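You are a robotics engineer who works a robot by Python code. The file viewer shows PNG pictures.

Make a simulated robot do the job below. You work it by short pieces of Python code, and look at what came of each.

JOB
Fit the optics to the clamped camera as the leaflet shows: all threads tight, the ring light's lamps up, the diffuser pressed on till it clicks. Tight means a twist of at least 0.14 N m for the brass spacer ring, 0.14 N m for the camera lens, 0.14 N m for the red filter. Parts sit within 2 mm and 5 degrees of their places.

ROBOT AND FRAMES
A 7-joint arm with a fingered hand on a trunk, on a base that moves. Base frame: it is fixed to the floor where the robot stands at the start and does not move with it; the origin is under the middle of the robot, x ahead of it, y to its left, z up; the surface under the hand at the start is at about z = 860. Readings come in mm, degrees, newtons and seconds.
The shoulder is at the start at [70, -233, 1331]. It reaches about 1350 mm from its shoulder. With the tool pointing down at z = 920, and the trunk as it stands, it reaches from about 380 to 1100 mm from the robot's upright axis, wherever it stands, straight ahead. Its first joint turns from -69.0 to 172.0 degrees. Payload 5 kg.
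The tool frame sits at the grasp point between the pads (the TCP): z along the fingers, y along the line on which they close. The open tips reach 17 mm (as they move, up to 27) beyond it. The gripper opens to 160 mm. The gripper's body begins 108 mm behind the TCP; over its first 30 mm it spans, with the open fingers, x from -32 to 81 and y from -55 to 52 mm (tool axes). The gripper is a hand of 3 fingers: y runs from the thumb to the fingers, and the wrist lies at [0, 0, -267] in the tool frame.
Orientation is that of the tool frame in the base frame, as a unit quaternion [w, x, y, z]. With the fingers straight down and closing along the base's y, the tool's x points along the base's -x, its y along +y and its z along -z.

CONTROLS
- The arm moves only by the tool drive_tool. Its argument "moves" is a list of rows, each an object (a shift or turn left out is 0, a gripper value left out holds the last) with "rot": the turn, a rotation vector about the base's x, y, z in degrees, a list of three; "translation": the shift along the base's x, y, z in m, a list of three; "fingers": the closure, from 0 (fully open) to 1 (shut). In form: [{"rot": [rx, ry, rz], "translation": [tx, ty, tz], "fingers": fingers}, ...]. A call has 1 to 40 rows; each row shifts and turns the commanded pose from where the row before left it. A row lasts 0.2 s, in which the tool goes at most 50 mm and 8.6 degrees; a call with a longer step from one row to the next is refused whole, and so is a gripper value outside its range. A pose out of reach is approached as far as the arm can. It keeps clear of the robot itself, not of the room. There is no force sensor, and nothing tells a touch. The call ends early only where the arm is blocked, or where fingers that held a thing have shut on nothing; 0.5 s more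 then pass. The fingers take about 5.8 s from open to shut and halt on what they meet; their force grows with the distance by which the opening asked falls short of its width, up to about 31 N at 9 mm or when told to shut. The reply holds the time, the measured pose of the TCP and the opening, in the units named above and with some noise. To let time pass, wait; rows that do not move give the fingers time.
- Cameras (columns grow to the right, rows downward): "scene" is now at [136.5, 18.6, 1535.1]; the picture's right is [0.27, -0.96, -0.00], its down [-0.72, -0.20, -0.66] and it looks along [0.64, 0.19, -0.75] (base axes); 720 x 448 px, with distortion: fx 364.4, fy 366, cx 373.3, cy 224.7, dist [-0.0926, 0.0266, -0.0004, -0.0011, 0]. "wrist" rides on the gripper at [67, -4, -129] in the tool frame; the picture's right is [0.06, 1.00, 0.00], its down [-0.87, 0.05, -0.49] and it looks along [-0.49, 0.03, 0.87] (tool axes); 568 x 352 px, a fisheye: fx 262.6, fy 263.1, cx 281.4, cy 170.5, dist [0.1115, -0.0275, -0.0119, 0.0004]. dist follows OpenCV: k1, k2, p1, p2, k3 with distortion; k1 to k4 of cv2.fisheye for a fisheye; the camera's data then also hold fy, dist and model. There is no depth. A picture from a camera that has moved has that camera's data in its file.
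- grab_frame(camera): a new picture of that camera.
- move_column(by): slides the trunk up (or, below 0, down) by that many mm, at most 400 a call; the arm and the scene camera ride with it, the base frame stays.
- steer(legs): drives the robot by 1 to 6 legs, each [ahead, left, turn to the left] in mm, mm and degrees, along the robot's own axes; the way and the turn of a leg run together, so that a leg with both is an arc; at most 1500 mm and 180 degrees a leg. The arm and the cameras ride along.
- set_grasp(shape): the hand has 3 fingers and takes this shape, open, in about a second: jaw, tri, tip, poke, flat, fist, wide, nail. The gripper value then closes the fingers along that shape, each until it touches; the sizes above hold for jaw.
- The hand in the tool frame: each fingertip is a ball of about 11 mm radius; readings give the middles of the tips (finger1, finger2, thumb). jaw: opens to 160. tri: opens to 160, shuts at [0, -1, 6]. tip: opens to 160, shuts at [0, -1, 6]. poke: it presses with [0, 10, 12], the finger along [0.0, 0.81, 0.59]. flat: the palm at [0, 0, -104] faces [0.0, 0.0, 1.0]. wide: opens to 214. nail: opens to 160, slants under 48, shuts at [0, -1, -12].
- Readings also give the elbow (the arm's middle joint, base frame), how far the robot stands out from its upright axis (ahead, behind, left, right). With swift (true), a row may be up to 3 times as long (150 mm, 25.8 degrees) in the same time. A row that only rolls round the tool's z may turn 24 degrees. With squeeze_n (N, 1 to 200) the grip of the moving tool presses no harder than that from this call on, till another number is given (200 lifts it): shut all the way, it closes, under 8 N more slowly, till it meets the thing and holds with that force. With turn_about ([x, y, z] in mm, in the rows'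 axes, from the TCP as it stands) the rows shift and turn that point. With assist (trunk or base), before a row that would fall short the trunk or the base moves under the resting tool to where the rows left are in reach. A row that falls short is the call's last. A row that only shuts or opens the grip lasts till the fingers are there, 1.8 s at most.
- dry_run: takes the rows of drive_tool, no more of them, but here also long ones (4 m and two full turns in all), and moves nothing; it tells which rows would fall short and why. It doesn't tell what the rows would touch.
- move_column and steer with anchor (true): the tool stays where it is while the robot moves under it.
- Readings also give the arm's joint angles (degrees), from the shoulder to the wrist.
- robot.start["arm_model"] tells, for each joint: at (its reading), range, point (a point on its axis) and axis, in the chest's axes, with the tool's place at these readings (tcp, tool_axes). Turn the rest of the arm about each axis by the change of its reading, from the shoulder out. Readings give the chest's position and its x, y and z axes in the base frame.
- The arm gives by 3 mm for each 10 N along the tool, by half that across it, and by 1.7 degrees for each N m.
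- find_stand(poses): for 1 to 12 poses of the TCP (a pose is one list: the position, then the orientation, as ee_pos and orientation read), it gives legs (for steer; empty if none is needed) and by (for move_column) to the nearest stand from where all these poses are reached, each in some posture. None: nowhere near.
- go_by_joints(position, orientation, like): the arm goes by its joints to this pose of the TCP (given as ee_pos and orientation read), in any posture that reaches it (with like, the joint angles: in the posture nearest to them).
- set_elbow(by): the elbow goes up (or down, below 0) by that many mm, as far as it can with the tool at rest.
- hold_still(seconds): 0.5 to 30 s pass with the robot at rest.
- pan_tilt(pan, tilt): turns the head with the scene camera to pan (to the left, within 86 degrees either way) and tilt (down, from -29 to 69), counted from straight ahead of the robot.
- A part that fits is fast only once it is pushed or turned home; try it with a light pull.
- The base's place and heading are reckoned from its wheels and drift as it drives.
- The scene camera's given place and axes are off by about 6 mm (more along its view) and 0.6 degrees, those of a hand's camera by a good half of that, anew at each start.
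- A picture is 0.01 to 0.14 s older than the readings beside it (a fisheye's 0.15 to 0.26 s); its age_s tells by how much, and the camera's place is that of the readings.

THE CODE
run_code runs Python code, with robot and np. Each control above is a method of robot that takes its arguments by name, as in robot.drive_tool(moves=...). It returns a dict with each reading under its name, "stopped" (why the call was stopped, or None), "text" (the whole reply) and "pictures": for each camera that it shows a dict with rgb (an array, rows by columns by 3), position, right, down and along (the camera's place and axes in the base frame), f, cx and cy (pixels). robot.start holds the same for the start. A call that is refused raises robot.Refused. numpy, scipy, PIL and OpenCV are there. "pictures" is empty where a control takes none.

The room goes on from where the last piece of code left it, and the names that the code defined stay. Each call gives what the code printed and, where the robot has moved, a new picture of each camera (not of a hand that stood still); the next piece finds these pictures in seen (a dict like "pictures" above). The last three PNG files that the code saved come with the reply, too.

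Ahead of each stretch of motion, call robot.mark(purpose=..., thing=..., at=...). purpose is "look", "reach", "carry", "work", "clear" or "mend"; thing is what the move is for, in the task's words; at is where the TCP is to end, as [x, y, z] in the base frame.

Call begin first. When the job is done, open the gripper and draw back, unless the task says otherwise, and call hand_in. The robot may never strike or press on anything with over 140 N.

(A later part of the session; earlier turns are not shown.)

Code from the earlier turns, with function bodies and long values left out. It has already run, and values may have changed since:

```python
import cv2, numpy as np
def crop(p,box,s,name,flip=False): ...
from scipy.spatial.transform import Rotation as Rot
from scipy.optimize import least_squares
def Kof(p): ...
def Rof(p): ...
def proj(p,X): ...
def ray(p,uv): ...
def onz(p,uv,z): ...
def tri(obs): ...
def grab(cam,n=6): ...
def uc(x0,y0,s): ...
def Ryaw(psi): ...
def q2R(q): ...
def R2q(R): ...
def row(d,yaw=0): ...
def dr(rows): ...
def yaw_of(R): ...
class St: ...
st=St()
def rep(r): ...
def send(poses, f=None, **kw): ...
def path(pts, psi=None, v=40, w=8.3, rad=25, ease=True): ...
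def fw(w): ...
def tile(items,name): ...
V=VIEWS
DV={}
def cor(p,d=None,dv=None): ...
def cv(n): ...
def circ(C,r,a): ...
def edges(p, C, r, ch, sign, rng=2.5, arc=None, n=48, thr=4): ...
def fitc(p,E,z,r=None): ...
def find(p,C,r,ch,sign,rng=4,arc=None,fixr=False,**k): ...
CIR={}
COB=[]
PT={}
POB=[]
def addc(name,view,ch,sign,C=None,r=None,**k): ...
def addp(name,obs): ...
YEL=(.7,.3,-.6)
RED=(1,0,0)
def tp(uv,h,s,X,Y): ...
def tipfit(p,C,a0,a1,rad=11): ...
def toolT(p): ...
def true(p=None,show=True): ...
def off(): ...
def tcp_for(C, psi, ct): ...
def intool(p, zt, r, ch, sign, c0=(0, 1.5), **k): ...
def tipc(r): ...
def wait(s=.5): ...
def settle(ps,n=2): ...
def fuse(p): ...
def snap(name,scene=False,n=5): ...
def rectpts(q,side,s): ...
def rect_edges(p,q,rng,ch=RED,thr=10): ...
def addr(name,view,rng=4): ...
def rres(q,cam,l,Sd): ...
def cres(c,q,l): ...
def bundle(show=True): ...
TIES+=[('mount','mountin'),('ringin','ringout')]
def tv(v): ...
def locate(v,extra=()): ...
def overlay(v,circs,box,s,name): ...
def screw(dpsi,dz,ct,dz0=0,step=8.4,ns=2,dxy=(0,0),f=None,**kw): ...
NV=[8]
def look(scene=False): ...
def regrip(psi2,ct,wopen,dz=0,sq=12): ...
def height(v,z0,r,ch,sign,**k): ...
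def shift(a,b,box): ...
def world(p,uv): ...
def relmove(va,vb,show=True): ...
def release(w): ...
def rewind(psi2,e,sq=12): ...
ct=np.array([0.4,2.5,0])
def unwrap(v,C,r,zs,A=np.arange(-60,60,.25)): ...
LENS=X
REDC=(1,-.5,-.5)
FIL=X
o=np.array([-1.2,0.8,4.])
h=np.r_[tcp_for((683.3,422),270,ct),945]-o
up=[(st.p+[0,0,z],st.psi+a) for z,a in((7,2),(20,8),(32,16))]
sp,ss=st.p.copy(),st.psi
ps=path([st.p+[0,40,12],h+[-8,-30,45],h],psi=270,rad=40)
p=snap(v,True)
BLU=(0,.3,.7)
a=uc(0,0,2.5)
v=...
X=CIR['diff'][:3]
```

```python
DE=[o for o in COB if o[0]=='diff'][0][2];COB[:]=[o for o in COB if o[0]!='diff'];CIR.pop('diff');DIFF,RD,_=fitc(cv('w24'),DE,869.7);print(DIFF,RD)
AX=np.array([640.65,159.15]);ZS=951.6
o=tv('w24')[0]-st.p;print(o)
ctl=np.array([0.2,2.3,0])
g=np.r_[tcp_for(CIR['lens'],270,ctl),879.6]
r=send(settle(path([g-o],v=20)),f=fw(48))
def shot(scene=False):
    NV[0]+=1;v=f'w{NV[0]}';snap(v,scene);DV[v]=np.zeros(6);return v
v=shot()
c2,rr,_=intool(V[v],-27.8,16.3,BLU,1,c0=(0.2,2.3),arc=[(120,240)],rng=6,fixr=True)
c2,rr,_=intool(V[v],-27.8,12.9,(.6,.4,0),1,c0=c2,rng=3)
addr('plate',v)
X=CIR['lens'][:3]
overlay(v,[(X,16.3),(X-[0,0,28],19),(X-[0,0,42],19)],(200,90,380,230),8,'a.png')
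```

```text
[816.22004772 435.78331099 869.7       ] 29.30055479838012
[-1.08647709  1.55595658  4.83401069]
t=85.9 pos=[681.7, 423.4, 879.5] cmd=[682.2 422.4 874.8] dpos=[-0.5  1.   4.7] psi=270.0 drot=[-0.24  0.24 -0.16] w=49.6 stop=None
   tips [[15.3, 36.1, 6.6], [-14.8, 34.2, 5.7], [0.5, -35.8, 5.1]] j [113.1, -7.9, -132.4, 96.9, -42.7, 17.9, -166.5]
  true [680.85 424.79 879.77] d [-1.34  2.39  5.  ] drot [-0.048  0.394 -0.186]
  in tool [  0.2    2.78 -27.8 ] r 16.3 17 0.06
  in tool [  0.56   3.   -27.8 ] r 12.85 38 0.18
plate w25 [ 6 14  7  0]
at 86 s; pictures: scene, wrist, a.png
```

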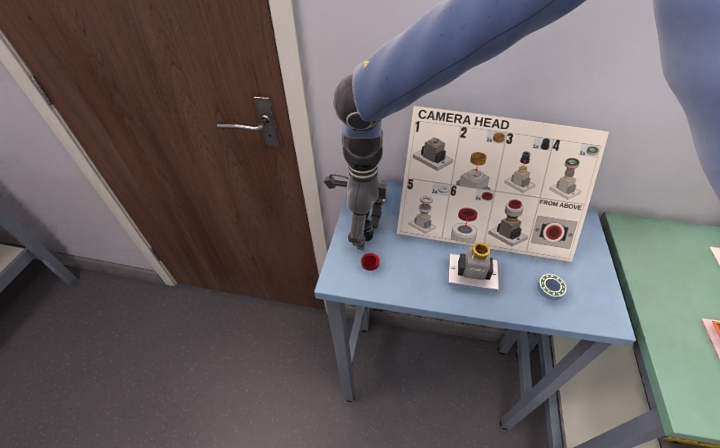

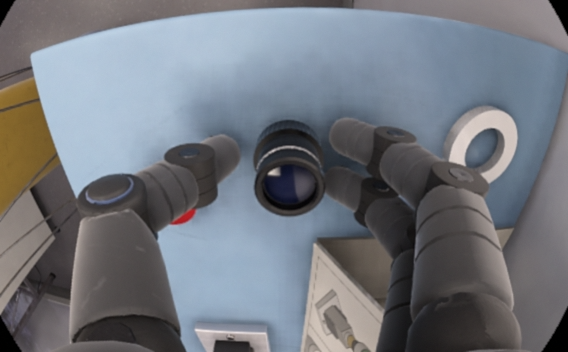

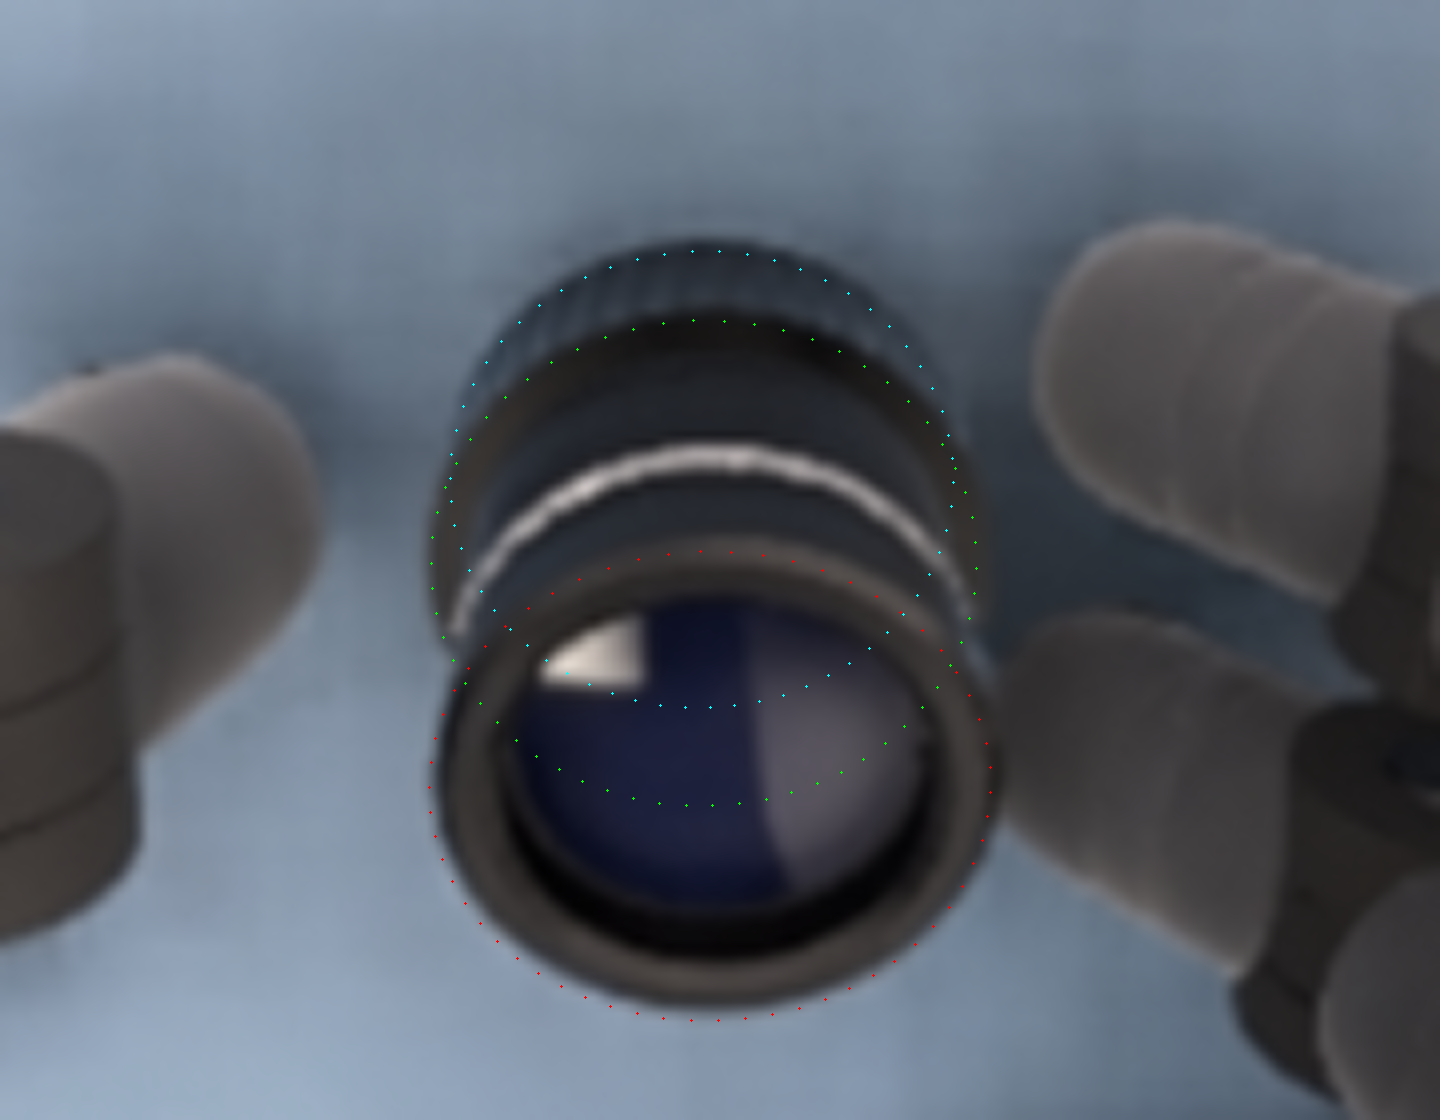

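```python
r=send([(st.p,st.psi,1.0),(st.p,st.psi)],squeeze_n=12)
v=shot();vg=v
LIN=(.6,.4,0)
intool(V[v],-27.8,16.3,BLU,1,c0=(0.2,2.6),arc=[(120,240)],rng=4,fixr=True);intool(V[v],-27.8,12.9,LIN,1,c0=(0.2,2.6),rng=3);tipc(r)
if 20<r['gripper_width']<38:
    robot.mark(purpose='carry',thing='camera lens',at=[639,160,968])
    o=np.array([-1.2,0.9,4.4])
    h=np.r_[tcp_for(AX,250,ctl),ZS+18+5]-o
    r=send(settle(path([st.p+[0,0,45],(655,340,990),h+[0,0,22],h],psi=250,v=32,rad=35)))
    v=look();t,R=tv(v)
    c1,_,_=intool(V[v],-27.8,12.9,LIN,1,c0=(0.2,2.6),rng=3);print(t+R@c1)
    X=t+R@c1
    overlay(v,[(X,16.3),(X-[0,0,28],19),(X-[0,0,42],19),(np.r_[AX,ZS],17.7)],(200,90,380,230),8,'a.png')
    crop(V[vg],(200,90,380,230),8,'b.png')
```

```text
t=87.8 pos=[681.7, 423.4, 879.7] cmd=[682.2 422.4 874.8] dpos=[-0.5  1.   4.9] psi=270.0 drot=[-0.08  0.24 -0.16] w=30.9 stop=None
   tips [[14.6, 25.7, 6.1], [-15.0, 25.2, 6.2], [0.0, -26.9, 4.4]] j [113.1, -7.9, -132.4, 96.9, -42.7, 17.9, -166.5]
  true [680.87 424.81 879.96] d [-1.33  2.4   5.19] drot [-0.034  0.374 -0.194]
  in tool [  0.47   2.29 -27.8 ] r 16.3 17 0.07
  in tool [  0.76   2.53 -27.8 ] r 12.9 39 0.28
  tips centre [ 0.2   1.91 17.81]
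t=91.0 pos=[639.4, 160.1, 976.9] cmd=[639.6 158.8 970.2] dpos=[-0.2  1.3  6.7] psi=250.0 drot=[-0.23  0.12  0.05] w=29.3 stop=None
   tips [[14.6, 25.7, 6.1], [-14.7, 25.3, 6.9], [0.1, -26.2, 5.7]] j [121.3, 21.4, -130.8, 120.4, -52.4, 11.8, -157.8]
  true [638.35 160.47 976.97] d [-1.27  1.62  6.77] drot [-0.151  0.221 -0.017]
  loc w27 [10 14  9  0] [639.23 160.61 977.45] off [-0.39  1.76  7.25] drot [-0.15  0.2  -0.01] sd [0.27 0.28 0.36]
  in tool [  0.91   2.25 -27.8 ] r 12.49 36 0.07
[ 641.75039083  160.76494001 1005.23802263]
at 91 s; pictures: scene, wrist, a.png, b.png
```

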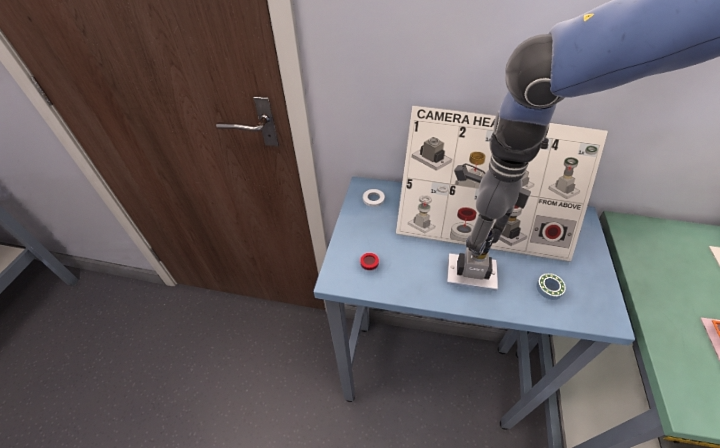

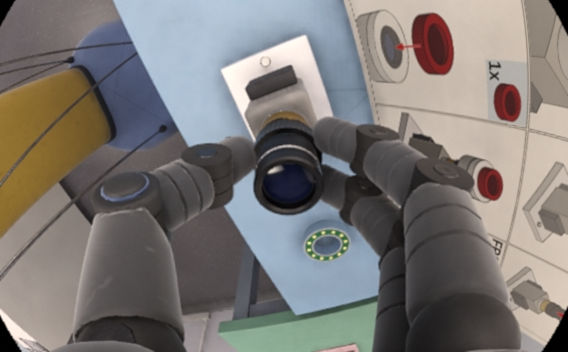

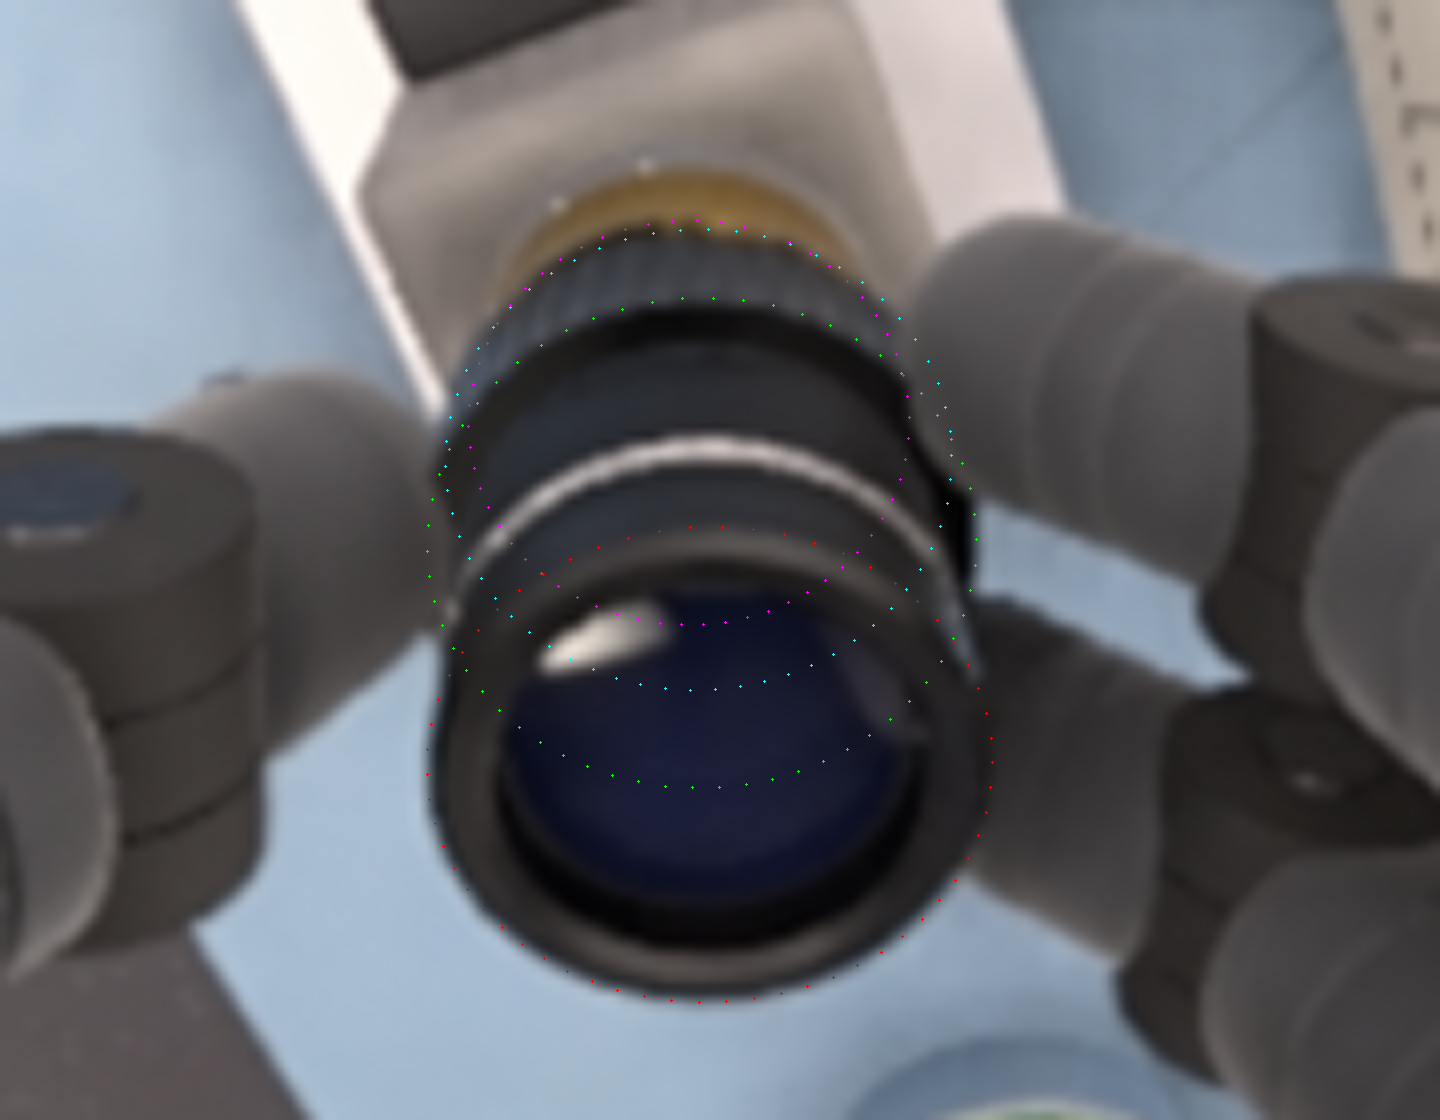

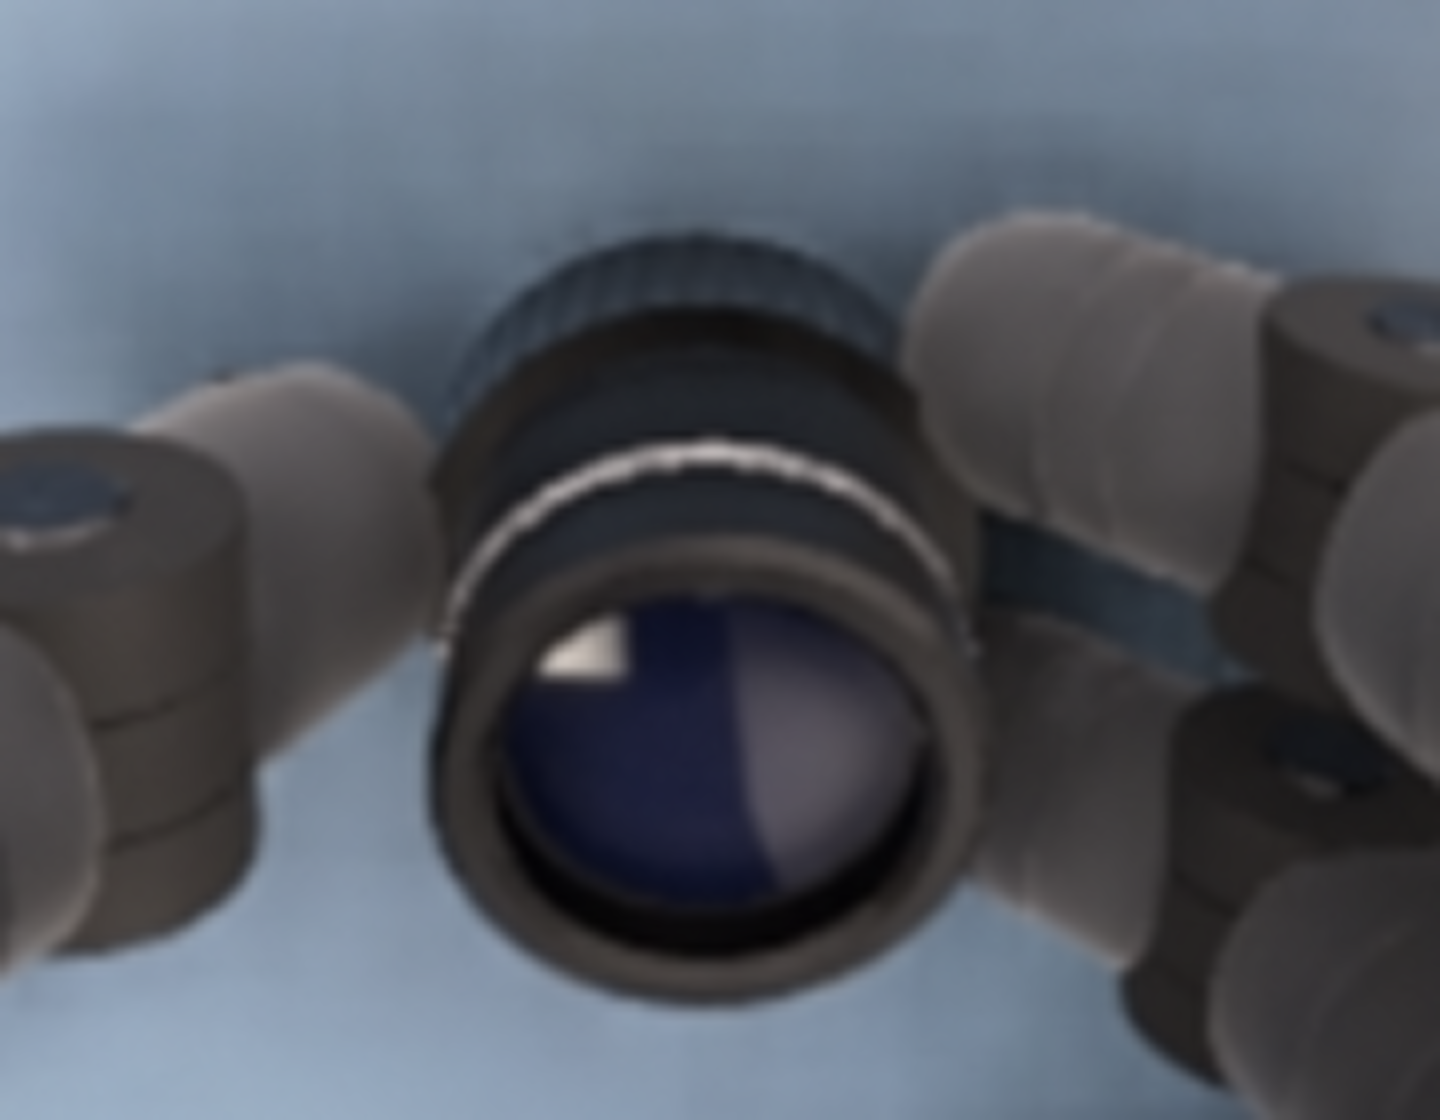

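```python
print(find(cv(v),np.r_[AX,937.6],17.75,YEL,-1,arc=[(-50,50)],fixr=True,n=90)[1:], find(cv('w23'),np.r_[AX,937.6],17.75,YEL,-1,arc=[(-50,50)],fixr=True,n=90)[1:])
print(find(cv(v),CIR['ringin'][:3],16.3,RED,1)[1:],find(cv('w8'),CIR['ringin'][:3],16.3,RED,1)[1:])
ctl=np.array([0.3,2.25,0])
d=AX-(t+R@(ctl+[0,0,18]))[:2];print(d)
p0=st.p+np.r_[d,0]
r=send(settle([(p0-[0,0,z],250) for z in (1.5,4,6,7.5,8.8,9.6)]))
v=look();t,R=tv(v)
c1,_,_=intool(V[v],-27.8,12.9,LIN,1,c0=(0.2,2.6),rng=3);print(t+R@c1)
X=t+R@c1
overlay(v,[(X,16.3),(X-[0,0,28],19),(X-[0,0,42],19),(np.r_[AX,ZS],17.7)],(200,90,380,230),8,'a.png')
```

```text
(array([640.2165558 , 158.34428185, 937.6       ]), 17.75, np.float64(0.10491142154692135)) (array([640.69250398, 161.11919191, 937.6       ]), 17.75, np.float64(0.3191975610314266))
(array([643.88121585, -15.98768249, 878.47638182]), np.float64(15.983357777408356), np.float64(0.12575338283135284)) (array([644.12085286, -15.60401393, 878.47638182]), np.float64(15.972185386381183), np.float64(0.15338310108090258))
[-0.73748331 -0.92387754]
t=92.7 pos=[638.7, 158.6, 968.5] cmd=[638.9 157.9 960.6] dpos=[-0.2  0.7  7.9] psi=250.0 drot=[-0.09 -0.07  0.21] w=29.2 stop=None
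   tips [[14.6, 25.7, 6.1], [-15.6, 23.9, 6.4], [-0.1, -27.1, 4.5]] j [120.5, 21.5, -131.1, 120.4, -52.1, 10.8, -158.1]
  true [638.52 158.58 968.65] d [-0.37  0.65  8.05] drot [-0.083 -0.008  0.081]
  loc w28 [10 14  8  1] [638.58 158.94 968.72] off [-0.31  1.02  8.12] drot [-0.07 -0.01  0.06] sd [0.24 0.27 0.3 ]
  in tool [  1.21   1.82 -27.8 ] r 12.54 36 0.05
[640.69442752 159.48846821 996.52083153]
at 93 s; pictures: scene, wrist, a.png
```

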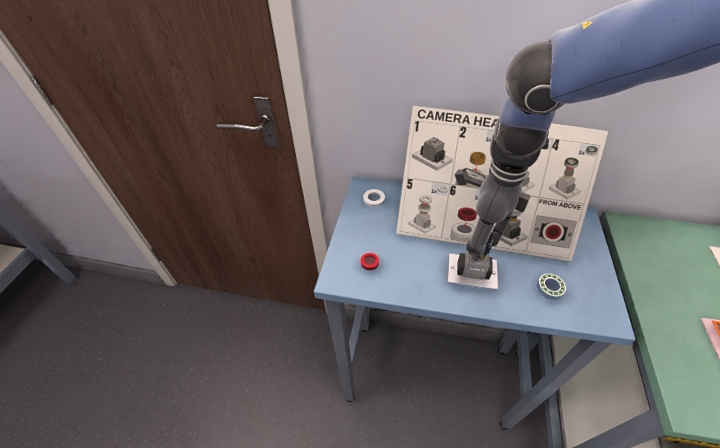

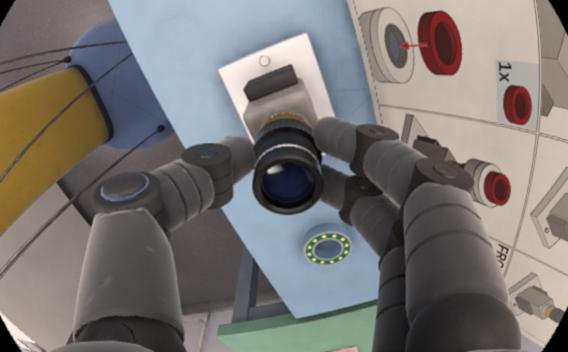

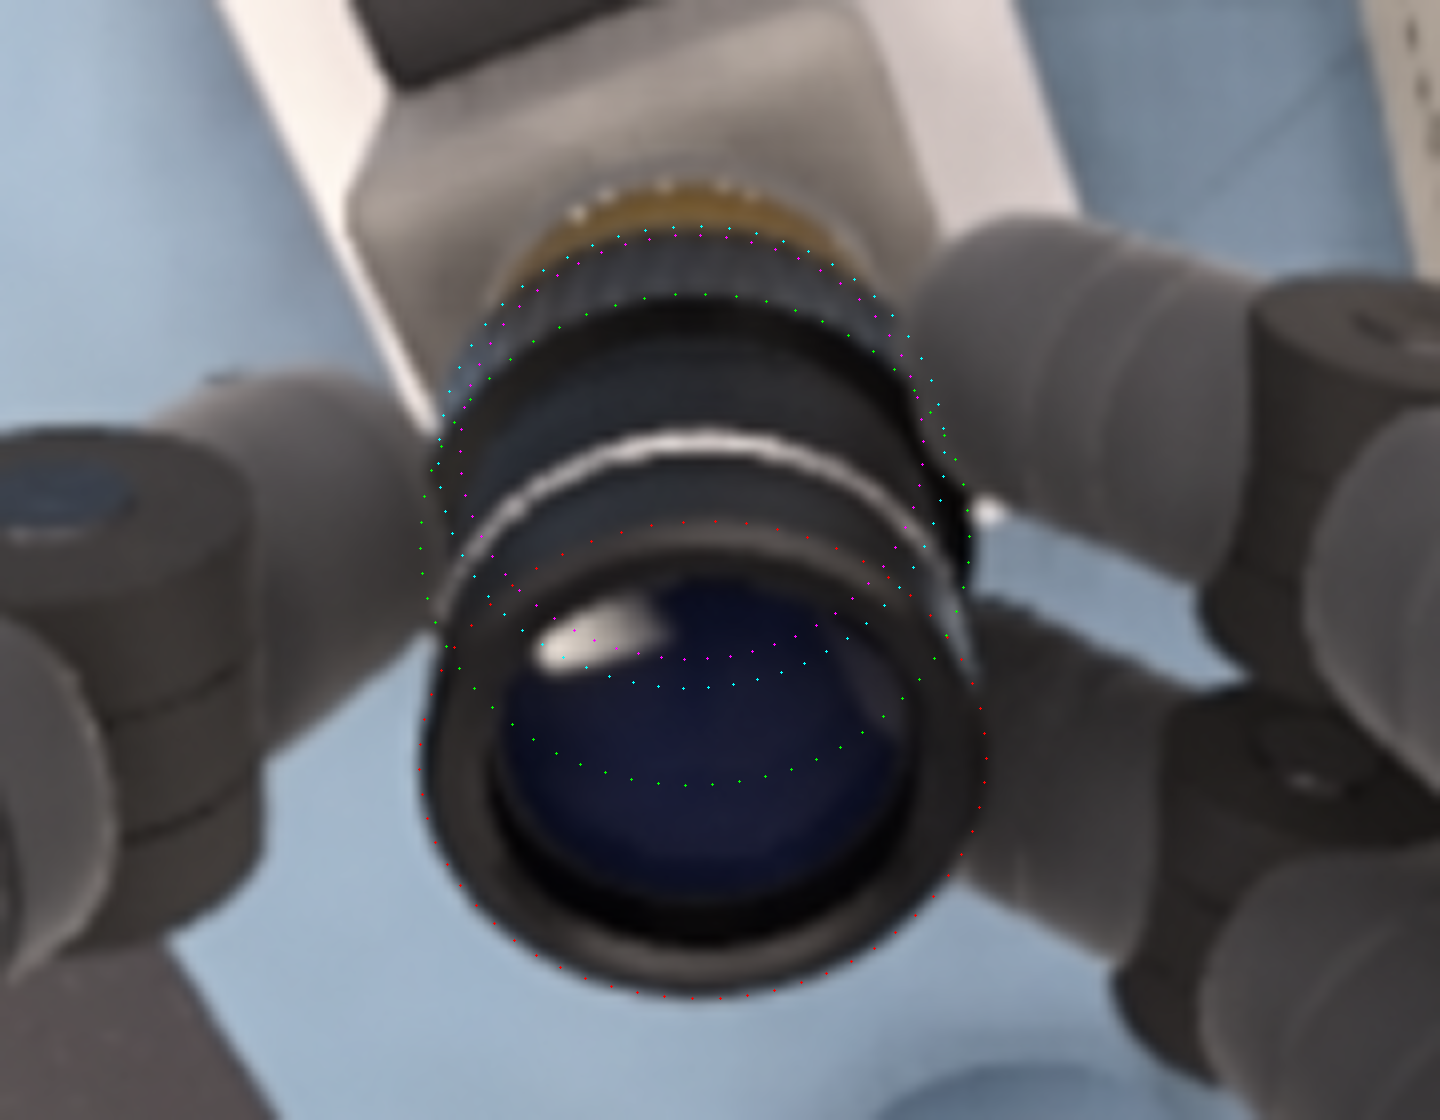

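```python
robot.mark(purpose='work',thing='camera lens',at=[641,159,966])
def lh(v,z=995):
    p=cv(v);E,C,rr,e=find(p,np.r_[AX,z],12.6,LIN,1,rng=3,arc=[(-50,50),(110,250)],thr=2);l=ray(p,E)@Rof(p).T
    s=least_squares(lambda x:cres(np.r_[AX,x[0],x[1]],p,l),[z,12.6],loss='soft_l1',f_scale=.3);print(v,'psi',round(V[v]['cmd'][1]),'tcp z',tv(v)[0][2].round(2),'lens top z, r',s.x.round(2),'free',C.round(2),len(E))
lh(v)
ctl=np.array([0.45,2.3,0])
r=screw(-320,-0.7,ctl,dz0=-0.7,step=8.5)
v=look();lh(v)
crop(V[v],(200,90,380,230),8,'a.png')
```

```text
w28 psi 250 tcp z 968.72 lens top z, r [995.24  13.09] free [640.6  158.99 995.  ] 21
t=100.8 pos=[639.2, 157.6, 966.6] cmd=[639.2 156.4 959.2] dpos=[0.  1.2 7.4] psi=-70.0 drot=[ 0.15 -0.38  0.36] w=31.2 stop=None
   tips [[14.6, 25.7, 6.1], [-15.2, 25.2, 5.5], [0.6, -26.1, 4.2]] j [106.5, 29.3, -111.7, 119.5, -71.3, 5.4, 158.0]
  true [638.54 158.17 967.19] d [-0.65  1.82  7.99] drot [ 0.145 -0.263  0.216]
  loc w29 [ 6 14 12  0] [638.51 157.68 967.28] off [-0.68  1.33  8.08] drot [ 0.13 -0.26  0.22] sd [0.24 0.28 0.34]
w29 psi -70 tcp z 967.28 lens top z, r [994.61  12.81] free [640.61 159.4  995.  ] 29
at 101 s; pictures: scene, wrist, a.png
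```

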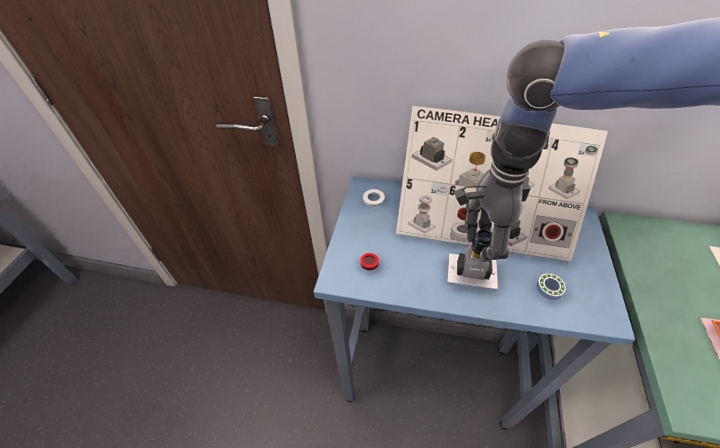

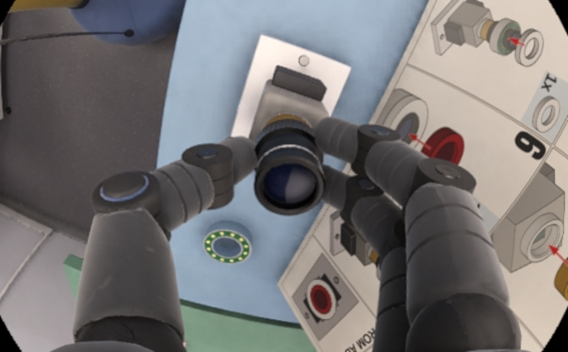

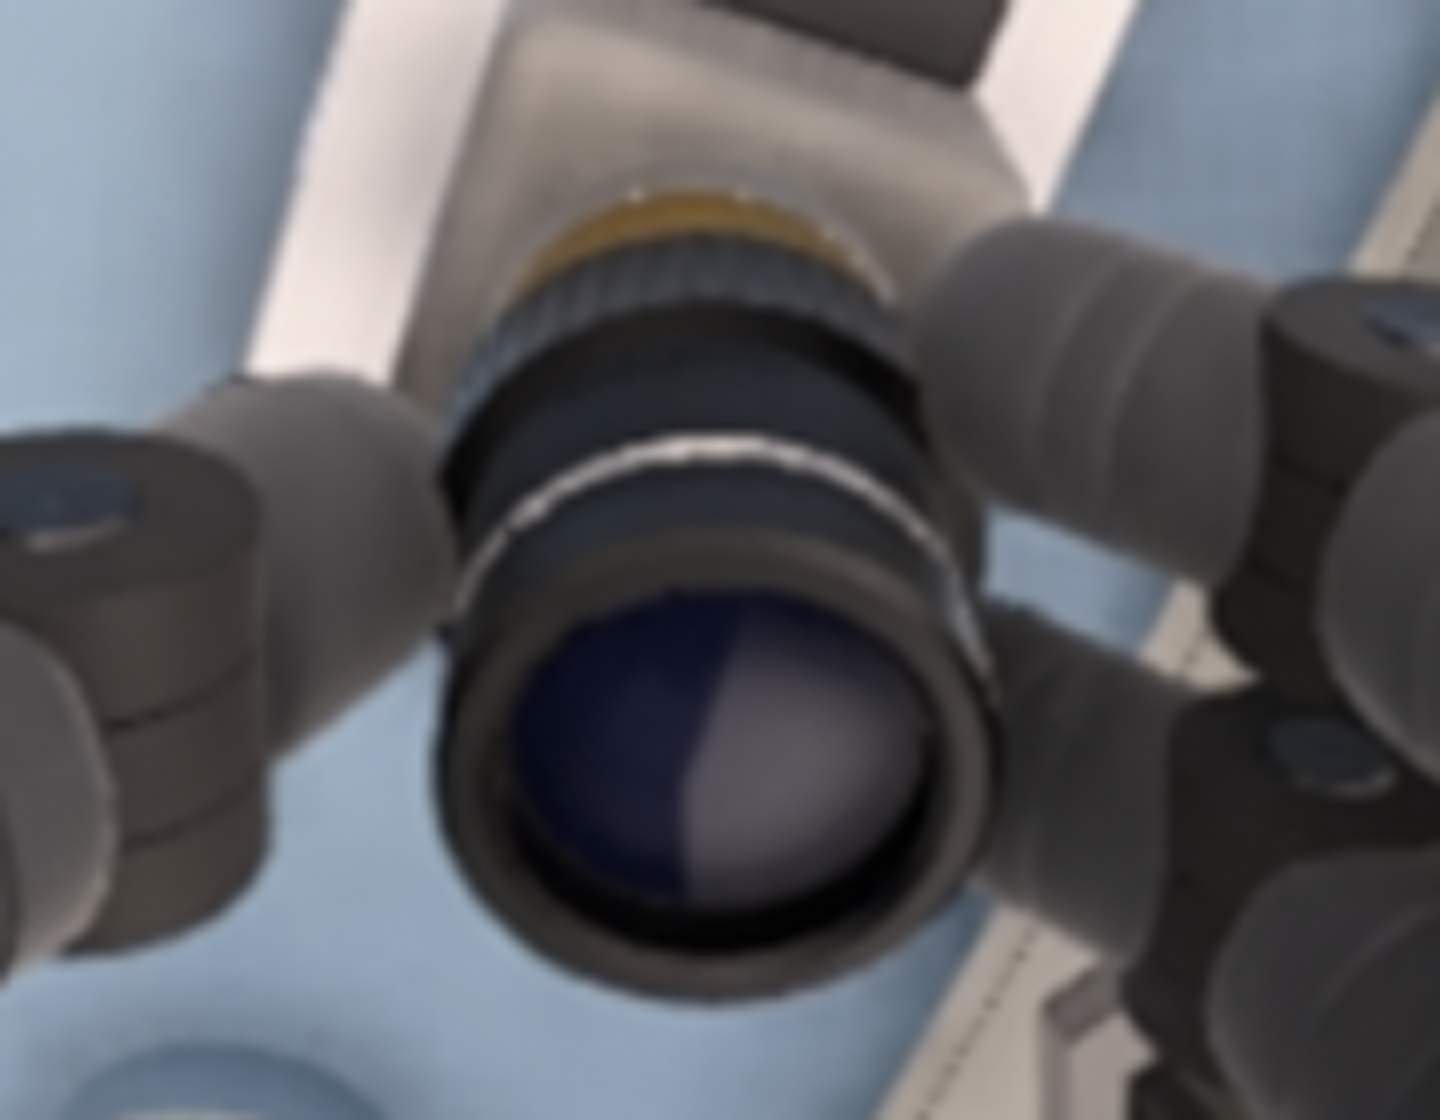

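```python
r=regrip(250,ctl,47,dz=0.3)
v=look();lh(v)
t,R=tv(v);c=R.T@(np.r_[AX,t[2]-5]-t);print('axis in tool',c)
if np.linalg.norm(c[:2]-ctl[:2])<1.6:
    r=screw(-320,-0.7,ctl,step=8.5)
    v=look();lh(v);relmove('w29',v)
crop(V[v],(200,90,380,230),8,'a.png')
```

```text
t=107.4 pos=[639.1, 158.9, 967.5] cmd=[638.9 157.9 959.5] dpos=[0.2 1.  8. ] psi=250.0 drot=[0.06 0.32 0.05] w=29.2 stop=None
   tips [[15.4, 27.0, 7.1], [-15.2, 25.2, 5.5], [-0.5, -25.3, 5.4]] j [122.4, 19.8, -134.0, 120.6, -48.7, 11.6, -157.3]
  true [638.56 158.57 967.12] d [-0.33  0.64  7.62] drot [-0.082  0.17   0.152]
  loc w30 [10 14  8  2] [637.46 159.14 967.07] off [-1.42  1.21  7.57] drot [-0.06  0.2   0.12] sd [0.28 0.26 0.27]
w30 psi 250 tcp z 967.07 lens top z, r [995.1   12.58] free [640.54 159.14 995.  ] 26
axis in tool [1.10659959 3.004998   4.98901956]
t=115.5 pos=[638.4, 157.3, 965.2] cmd=[639.2 156.4 958.8] dpos=[-0.8  0.9  6.4] psi=-70.0 drot=[0.13 0.19 0.2 ] w=30.0 stop=None
   tips [[15.2, 27.4, 6.6], [-15.2, 25.2, 5.5], [-0.5, -25.3, 5.4]] j [106.2, 29.3, -111.4, 119.2, -71.7, 5.7, 157.9]
  true [638.38 157.58 965.88] d [-0.81  1.23  7.08] drot [0.125 0.206 0.158]
  loc w31 [ 6 14 12  0] [638.33 157.03 966.49] off [-0.86  0.68  7.69] drot [0.11 0.2  0.14] sd [0.24 0.29 0.35]
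w31 psi -70 tcp z 966.49 lens top z, r [994.31  12.72] free [640.78 159.67 995.  ] 30
  move w29->w31: rot [-0.104  0.447 -0.303] shift [-0.27 -0.48 -0.87] n 85 res 0.03
at 116 s; pictures: scene, wrist, a.png
```

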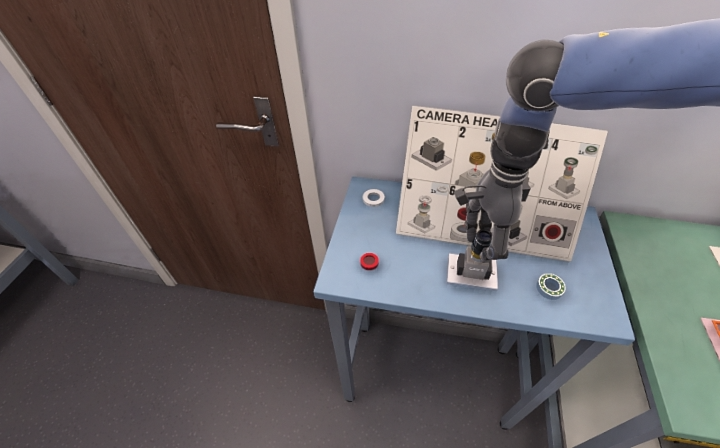

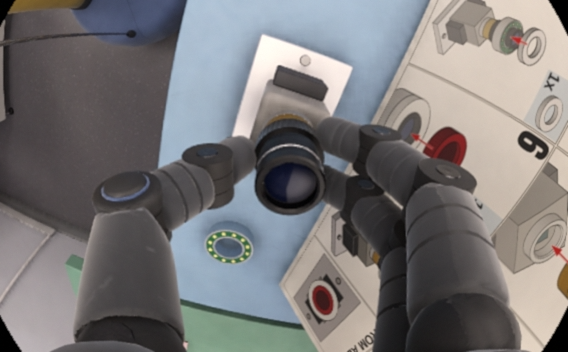

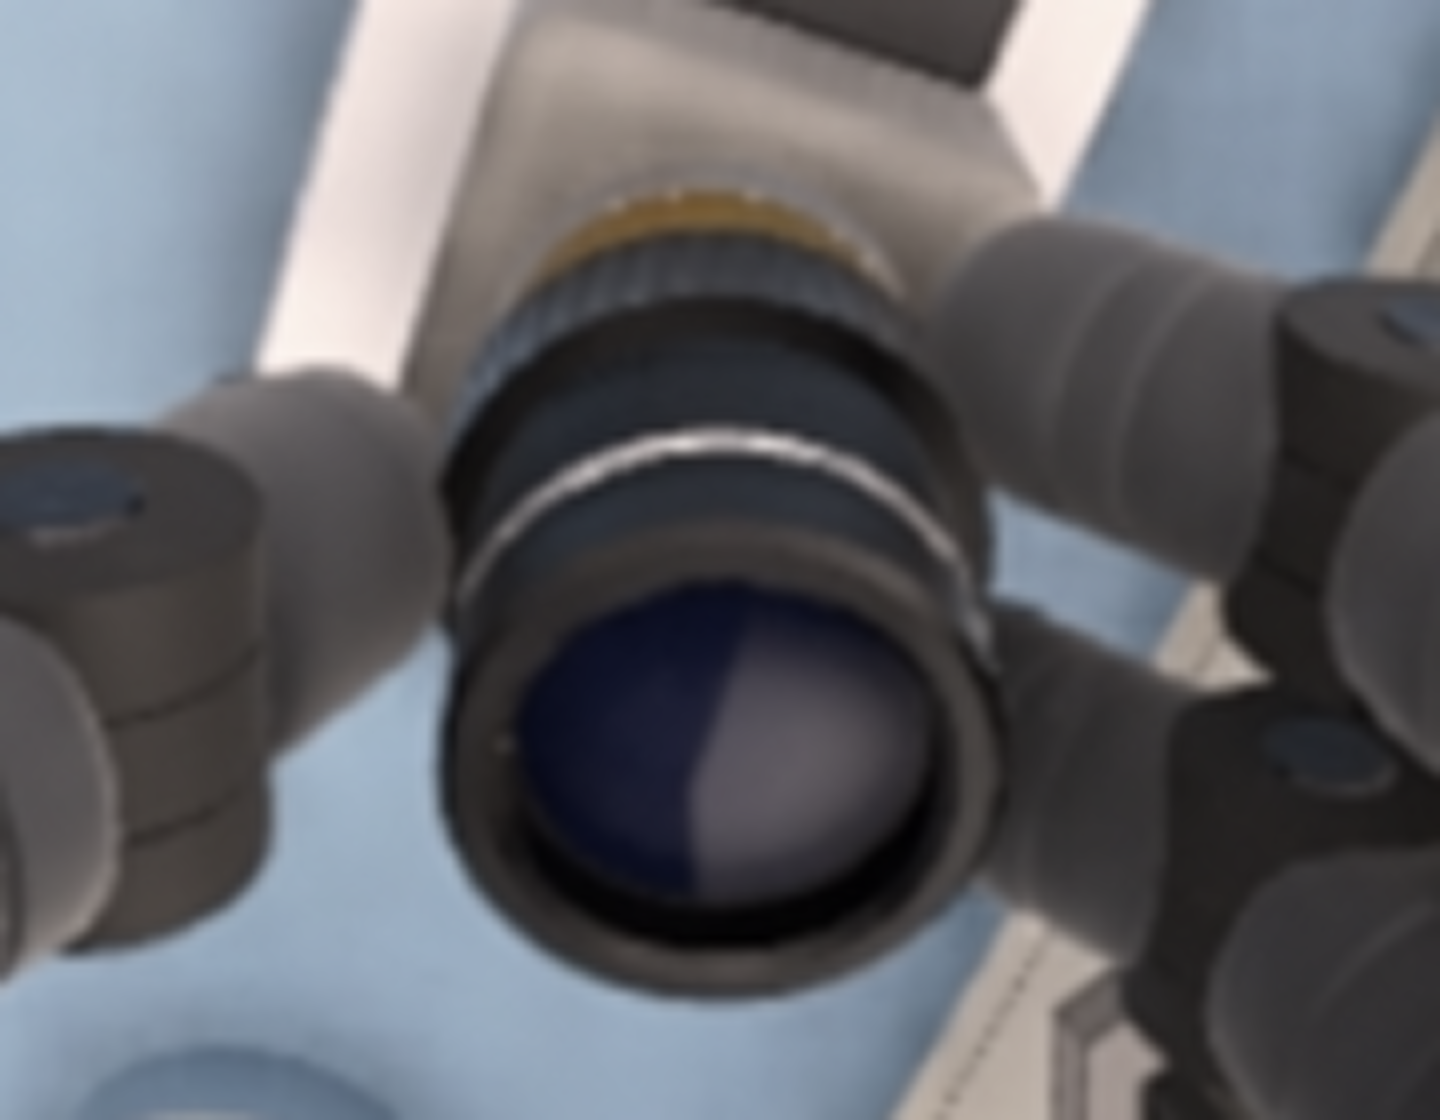

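```python
def tight(v):
    t,R=tv(v);c=R.T@(np.r_[AX,t[2]-5]-t);T=np.array(V[v]['read']['fingertips']);lag=(Rot.from_matrix(R)*Ryaw(V[v]['cmd'][1]).inv()).as_rotvec(degrees=True)[2]
    print('  axis in tool',c[:2].round(2),'finger skew',round(T[1,1]-T[0,1],1),'lag',round(lag,2));return c[0]<-1.0 or lag>.65
ctl=np.array([0.6,2.6,0])
r=regrip(250,ctl,47,dz=0)
for k in range(2):
    r=screw(-160,-0.35,ctl,step=8.5)
    v=look();lh(v,994)
    if tight(v): break
crop(V[v],(200,90,380,230),8,'a.png')
```

```text
t=121.7 pos=[639.6, 159.0, 966.5] cmd=[638.8 158.1 958.8] dpos=[0.8 0.9 7.7] psi=250.0 drot=[-0.04  0.25  0.21] w=29.8 stop=None
   tips [[14.6, 25.0, 5.0], [-15.2, 25.2, 5.5], [-0.5, -25.3, 5.4]] j [121.7, 20.4, -133.2, 120.4, -49.6, 11.3, -157.8]
t=126.0 pos=[643.8, 158.8, 964.5] cmd=[644.  158.4 958.4] dpos=[-0.2  0.4  6.1] psi=90.0 drot=[0.16 0.16 0.16] w=30.4 stop=None
   tips [[14.6, 25.0, 5.0], [-15.2, 25.2, 5.5], [0.0, -25.3, 3.8]] j [110.4, 27.4, -117.4, 119.0, -66.1, 7.3, -1.5]
  true [642.54 158.62 964.87] d [-1.49  0.22  6.42] drot [0.024 0.056 0.082]
  loc w32 [10  0 10 14] [642.81 159.16 965.42] off [-1.21  0.75  6.97] drot [0.05 0.04 0.12] sd [0.24 0.28 0.32]
w32 psi 90 tcp z 965.42 lens top z, r [994.61  13.35] free [641.28 159.39 994.  ] 31
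  axis in tool [0.01 2.16] finger skew 0.2 lag 0.12
t=130.3 pos=[638.8, 157.0, 964.3] cmd=[639.2 156.4 958.1] dpos=[-0.4  0.6  6.2] psi=-70.0 drot=[0.13 0.19 0.2 ] w=30.4 stop=None
   tips [[14.6, 25.0, 5.0], [-15.2, 25.2, 5.5], [0.0, -25.3, 3.8]] j [105.6, 29.5, -111.0, 119.1, -72.0, 5.5, 157.7]
  true [638.32 158.04 964.97] d [-0.87  1.68  6.87] drot [0.118 0.283 0.203]
  loc w33 [ 6 14 12  0] [638.5  157.54 965.13] off [-0.69  1.19  7.03] drot [0.1  0.27 0.18] sd [0.24 0.28 0.33]
w33 psi -70 tcp z 965.13 lens top z, r [993.6   12.76] free [640.59 159.41 994.  ] 29
  axis in tool [0.76 2.59] finger skew 0.2 lag 0.18
at 130 s; pictures: scene, wrist, a.png
```

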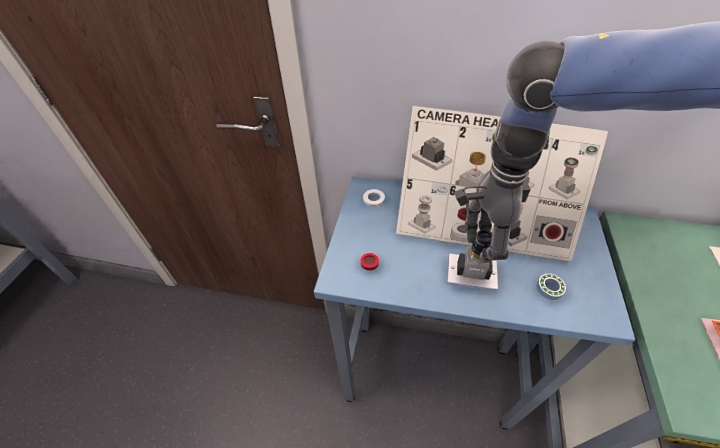

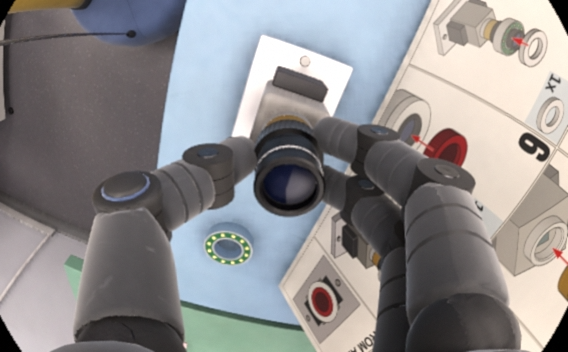

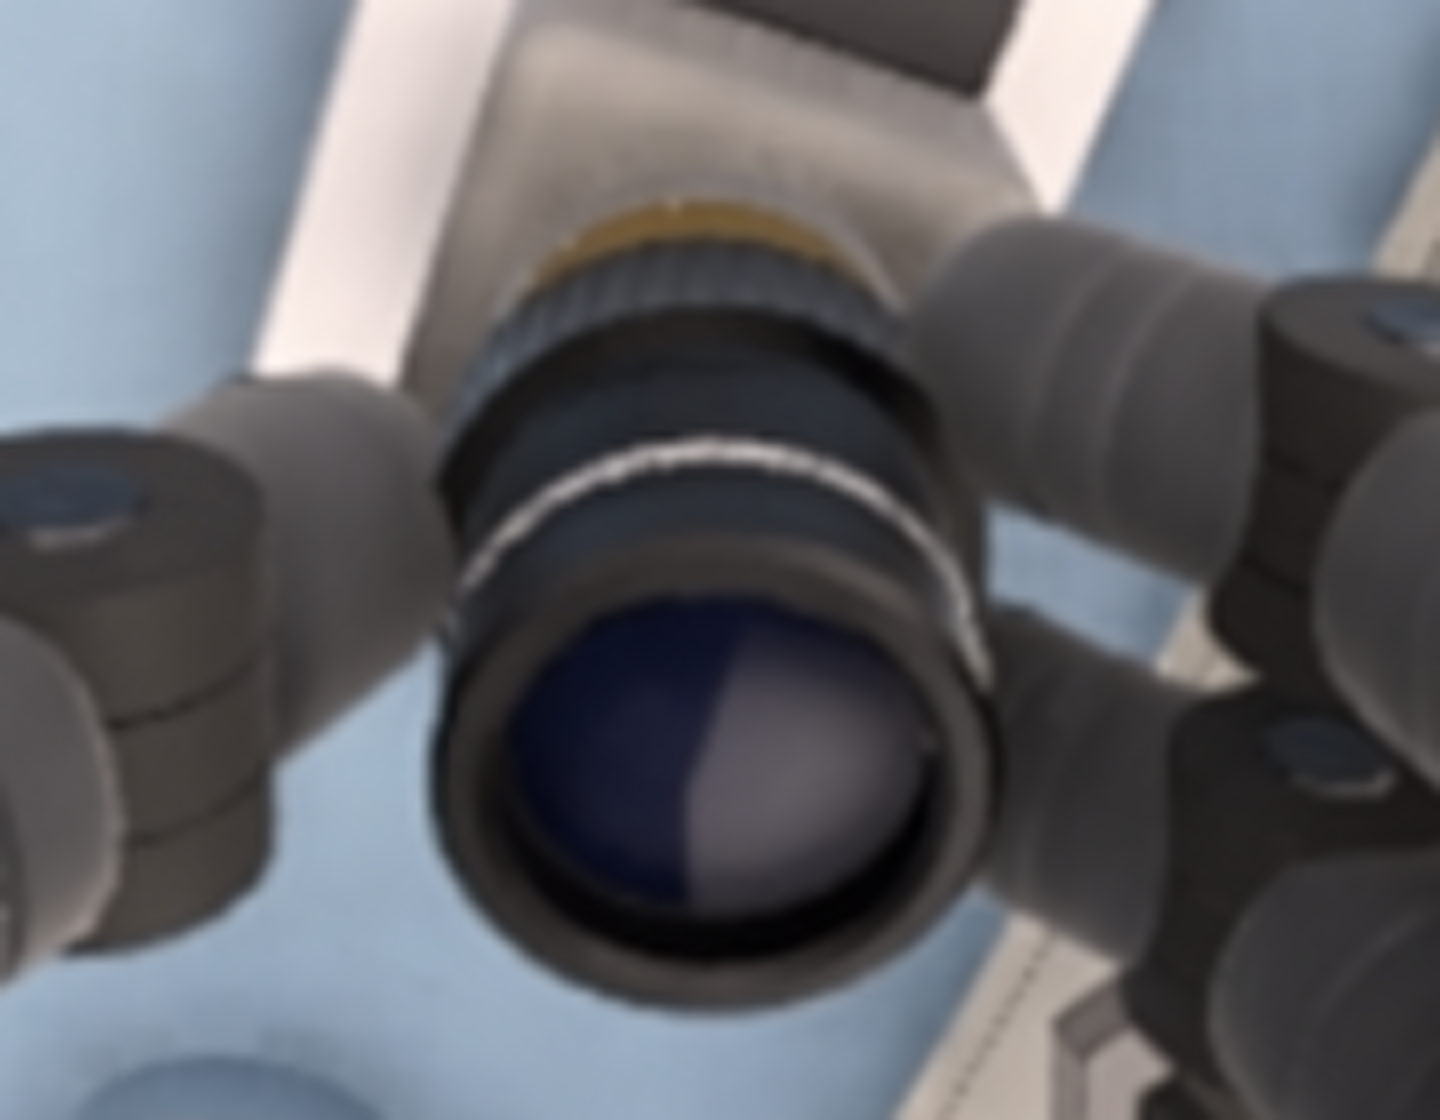

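```python
r=regrip(250,ctl,47,dz=0.2)
for k in (120,70,65,65):
    r=screw(-k,-0.8*k/360,ctl,step=8.5)
    v=look();lh(v,994)
    if tight(v): break
crop(V[v],(200,90,380,230),8,'a.png')
```

```text
t=136.4 pos=[637.3, 159.2, 966.9] cmd=[638.8 158.1 958.3] dpos=[-1.5  1.1  8.6] psi=250.0 drot=[-0.13  0.19  0.37] w=31.1 stop=None
   tips [[15.7, 27.3, 6.0], [-15.2, 25.2, 5.5], [-0.3, -25.9, 4.7]] j [121.3, 20.7, -132.5, 120.5, -50.6, 11.2, -158.0]
t=139.9 pos=[641.3, 161.5, 965.7] cmd=[643.  159.9 958. ] dpos=[-1.7  1.6  7.7] psi=130.0 drot=[0.15 0.31 0.46] w=30.5 stop=None
   tips [[15.0, 25.4, 6.7], [-15.2, 25.2, 5.5], [-1.3, -25.6, 3.9]] j [112.2, 26.4, -119.8, 119.1, -63.6, 8.3, -41.3]
  true [641.67 162.12 966.32] d [-1.37  2.18  8.28] drot [0.344 0.17  0.494]
  loc w34 [14  2  4 14] [641.34 161.38 966.65] off [-1.69  1.45  8.62] drot [0.34 0.17 0.53] sd [0.25 0.27 0.33]
w34 psi 130 tcp z 966.65 lens top z, r [993.3   13.12] free [641.01 158.88 994.  ] 32
  axis in tool [1.28 1.98] finger skew -0.2 lag 0.53
t=142.2 pos=[643.2, 156.4, 966.0] cmd=[644.  157.  957.9] dpos=[-0.8 -0.6  8.1] psi=60.0 drot=[-0.2  -0.11  0.77] w=30.5 stop=None
   tips [[15.1, 24.2, 6.1], [-15.2, 27.6, 6.3], [-1.3, -25.6, 3.9]] j [108.8, 28.1, -115.2, 118.9, -68.5, 6.5, 27.5]
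  true [642.39 156.88 965.9 ] d [-1.59 -0.15  8.02] drot [-0.237 -0.286  0.792]
  loc w35 [ 6  0 11 14] [642.61 156.67 965.5 ] off [-1.37 -0.35  7.63] drot [-0.25 -0.29  0.82] sd [0.24 0.27 0.35]
w35 psi 60 tcp z 965.5 lens top z, r [994.09  13.66] free [640.51 159.32 994.  ] 28
  axis in tool [-1.22  2.95] finger skew 3.4 lag 0.82
at 142 s; pictures: scene, wrist, a.png
```

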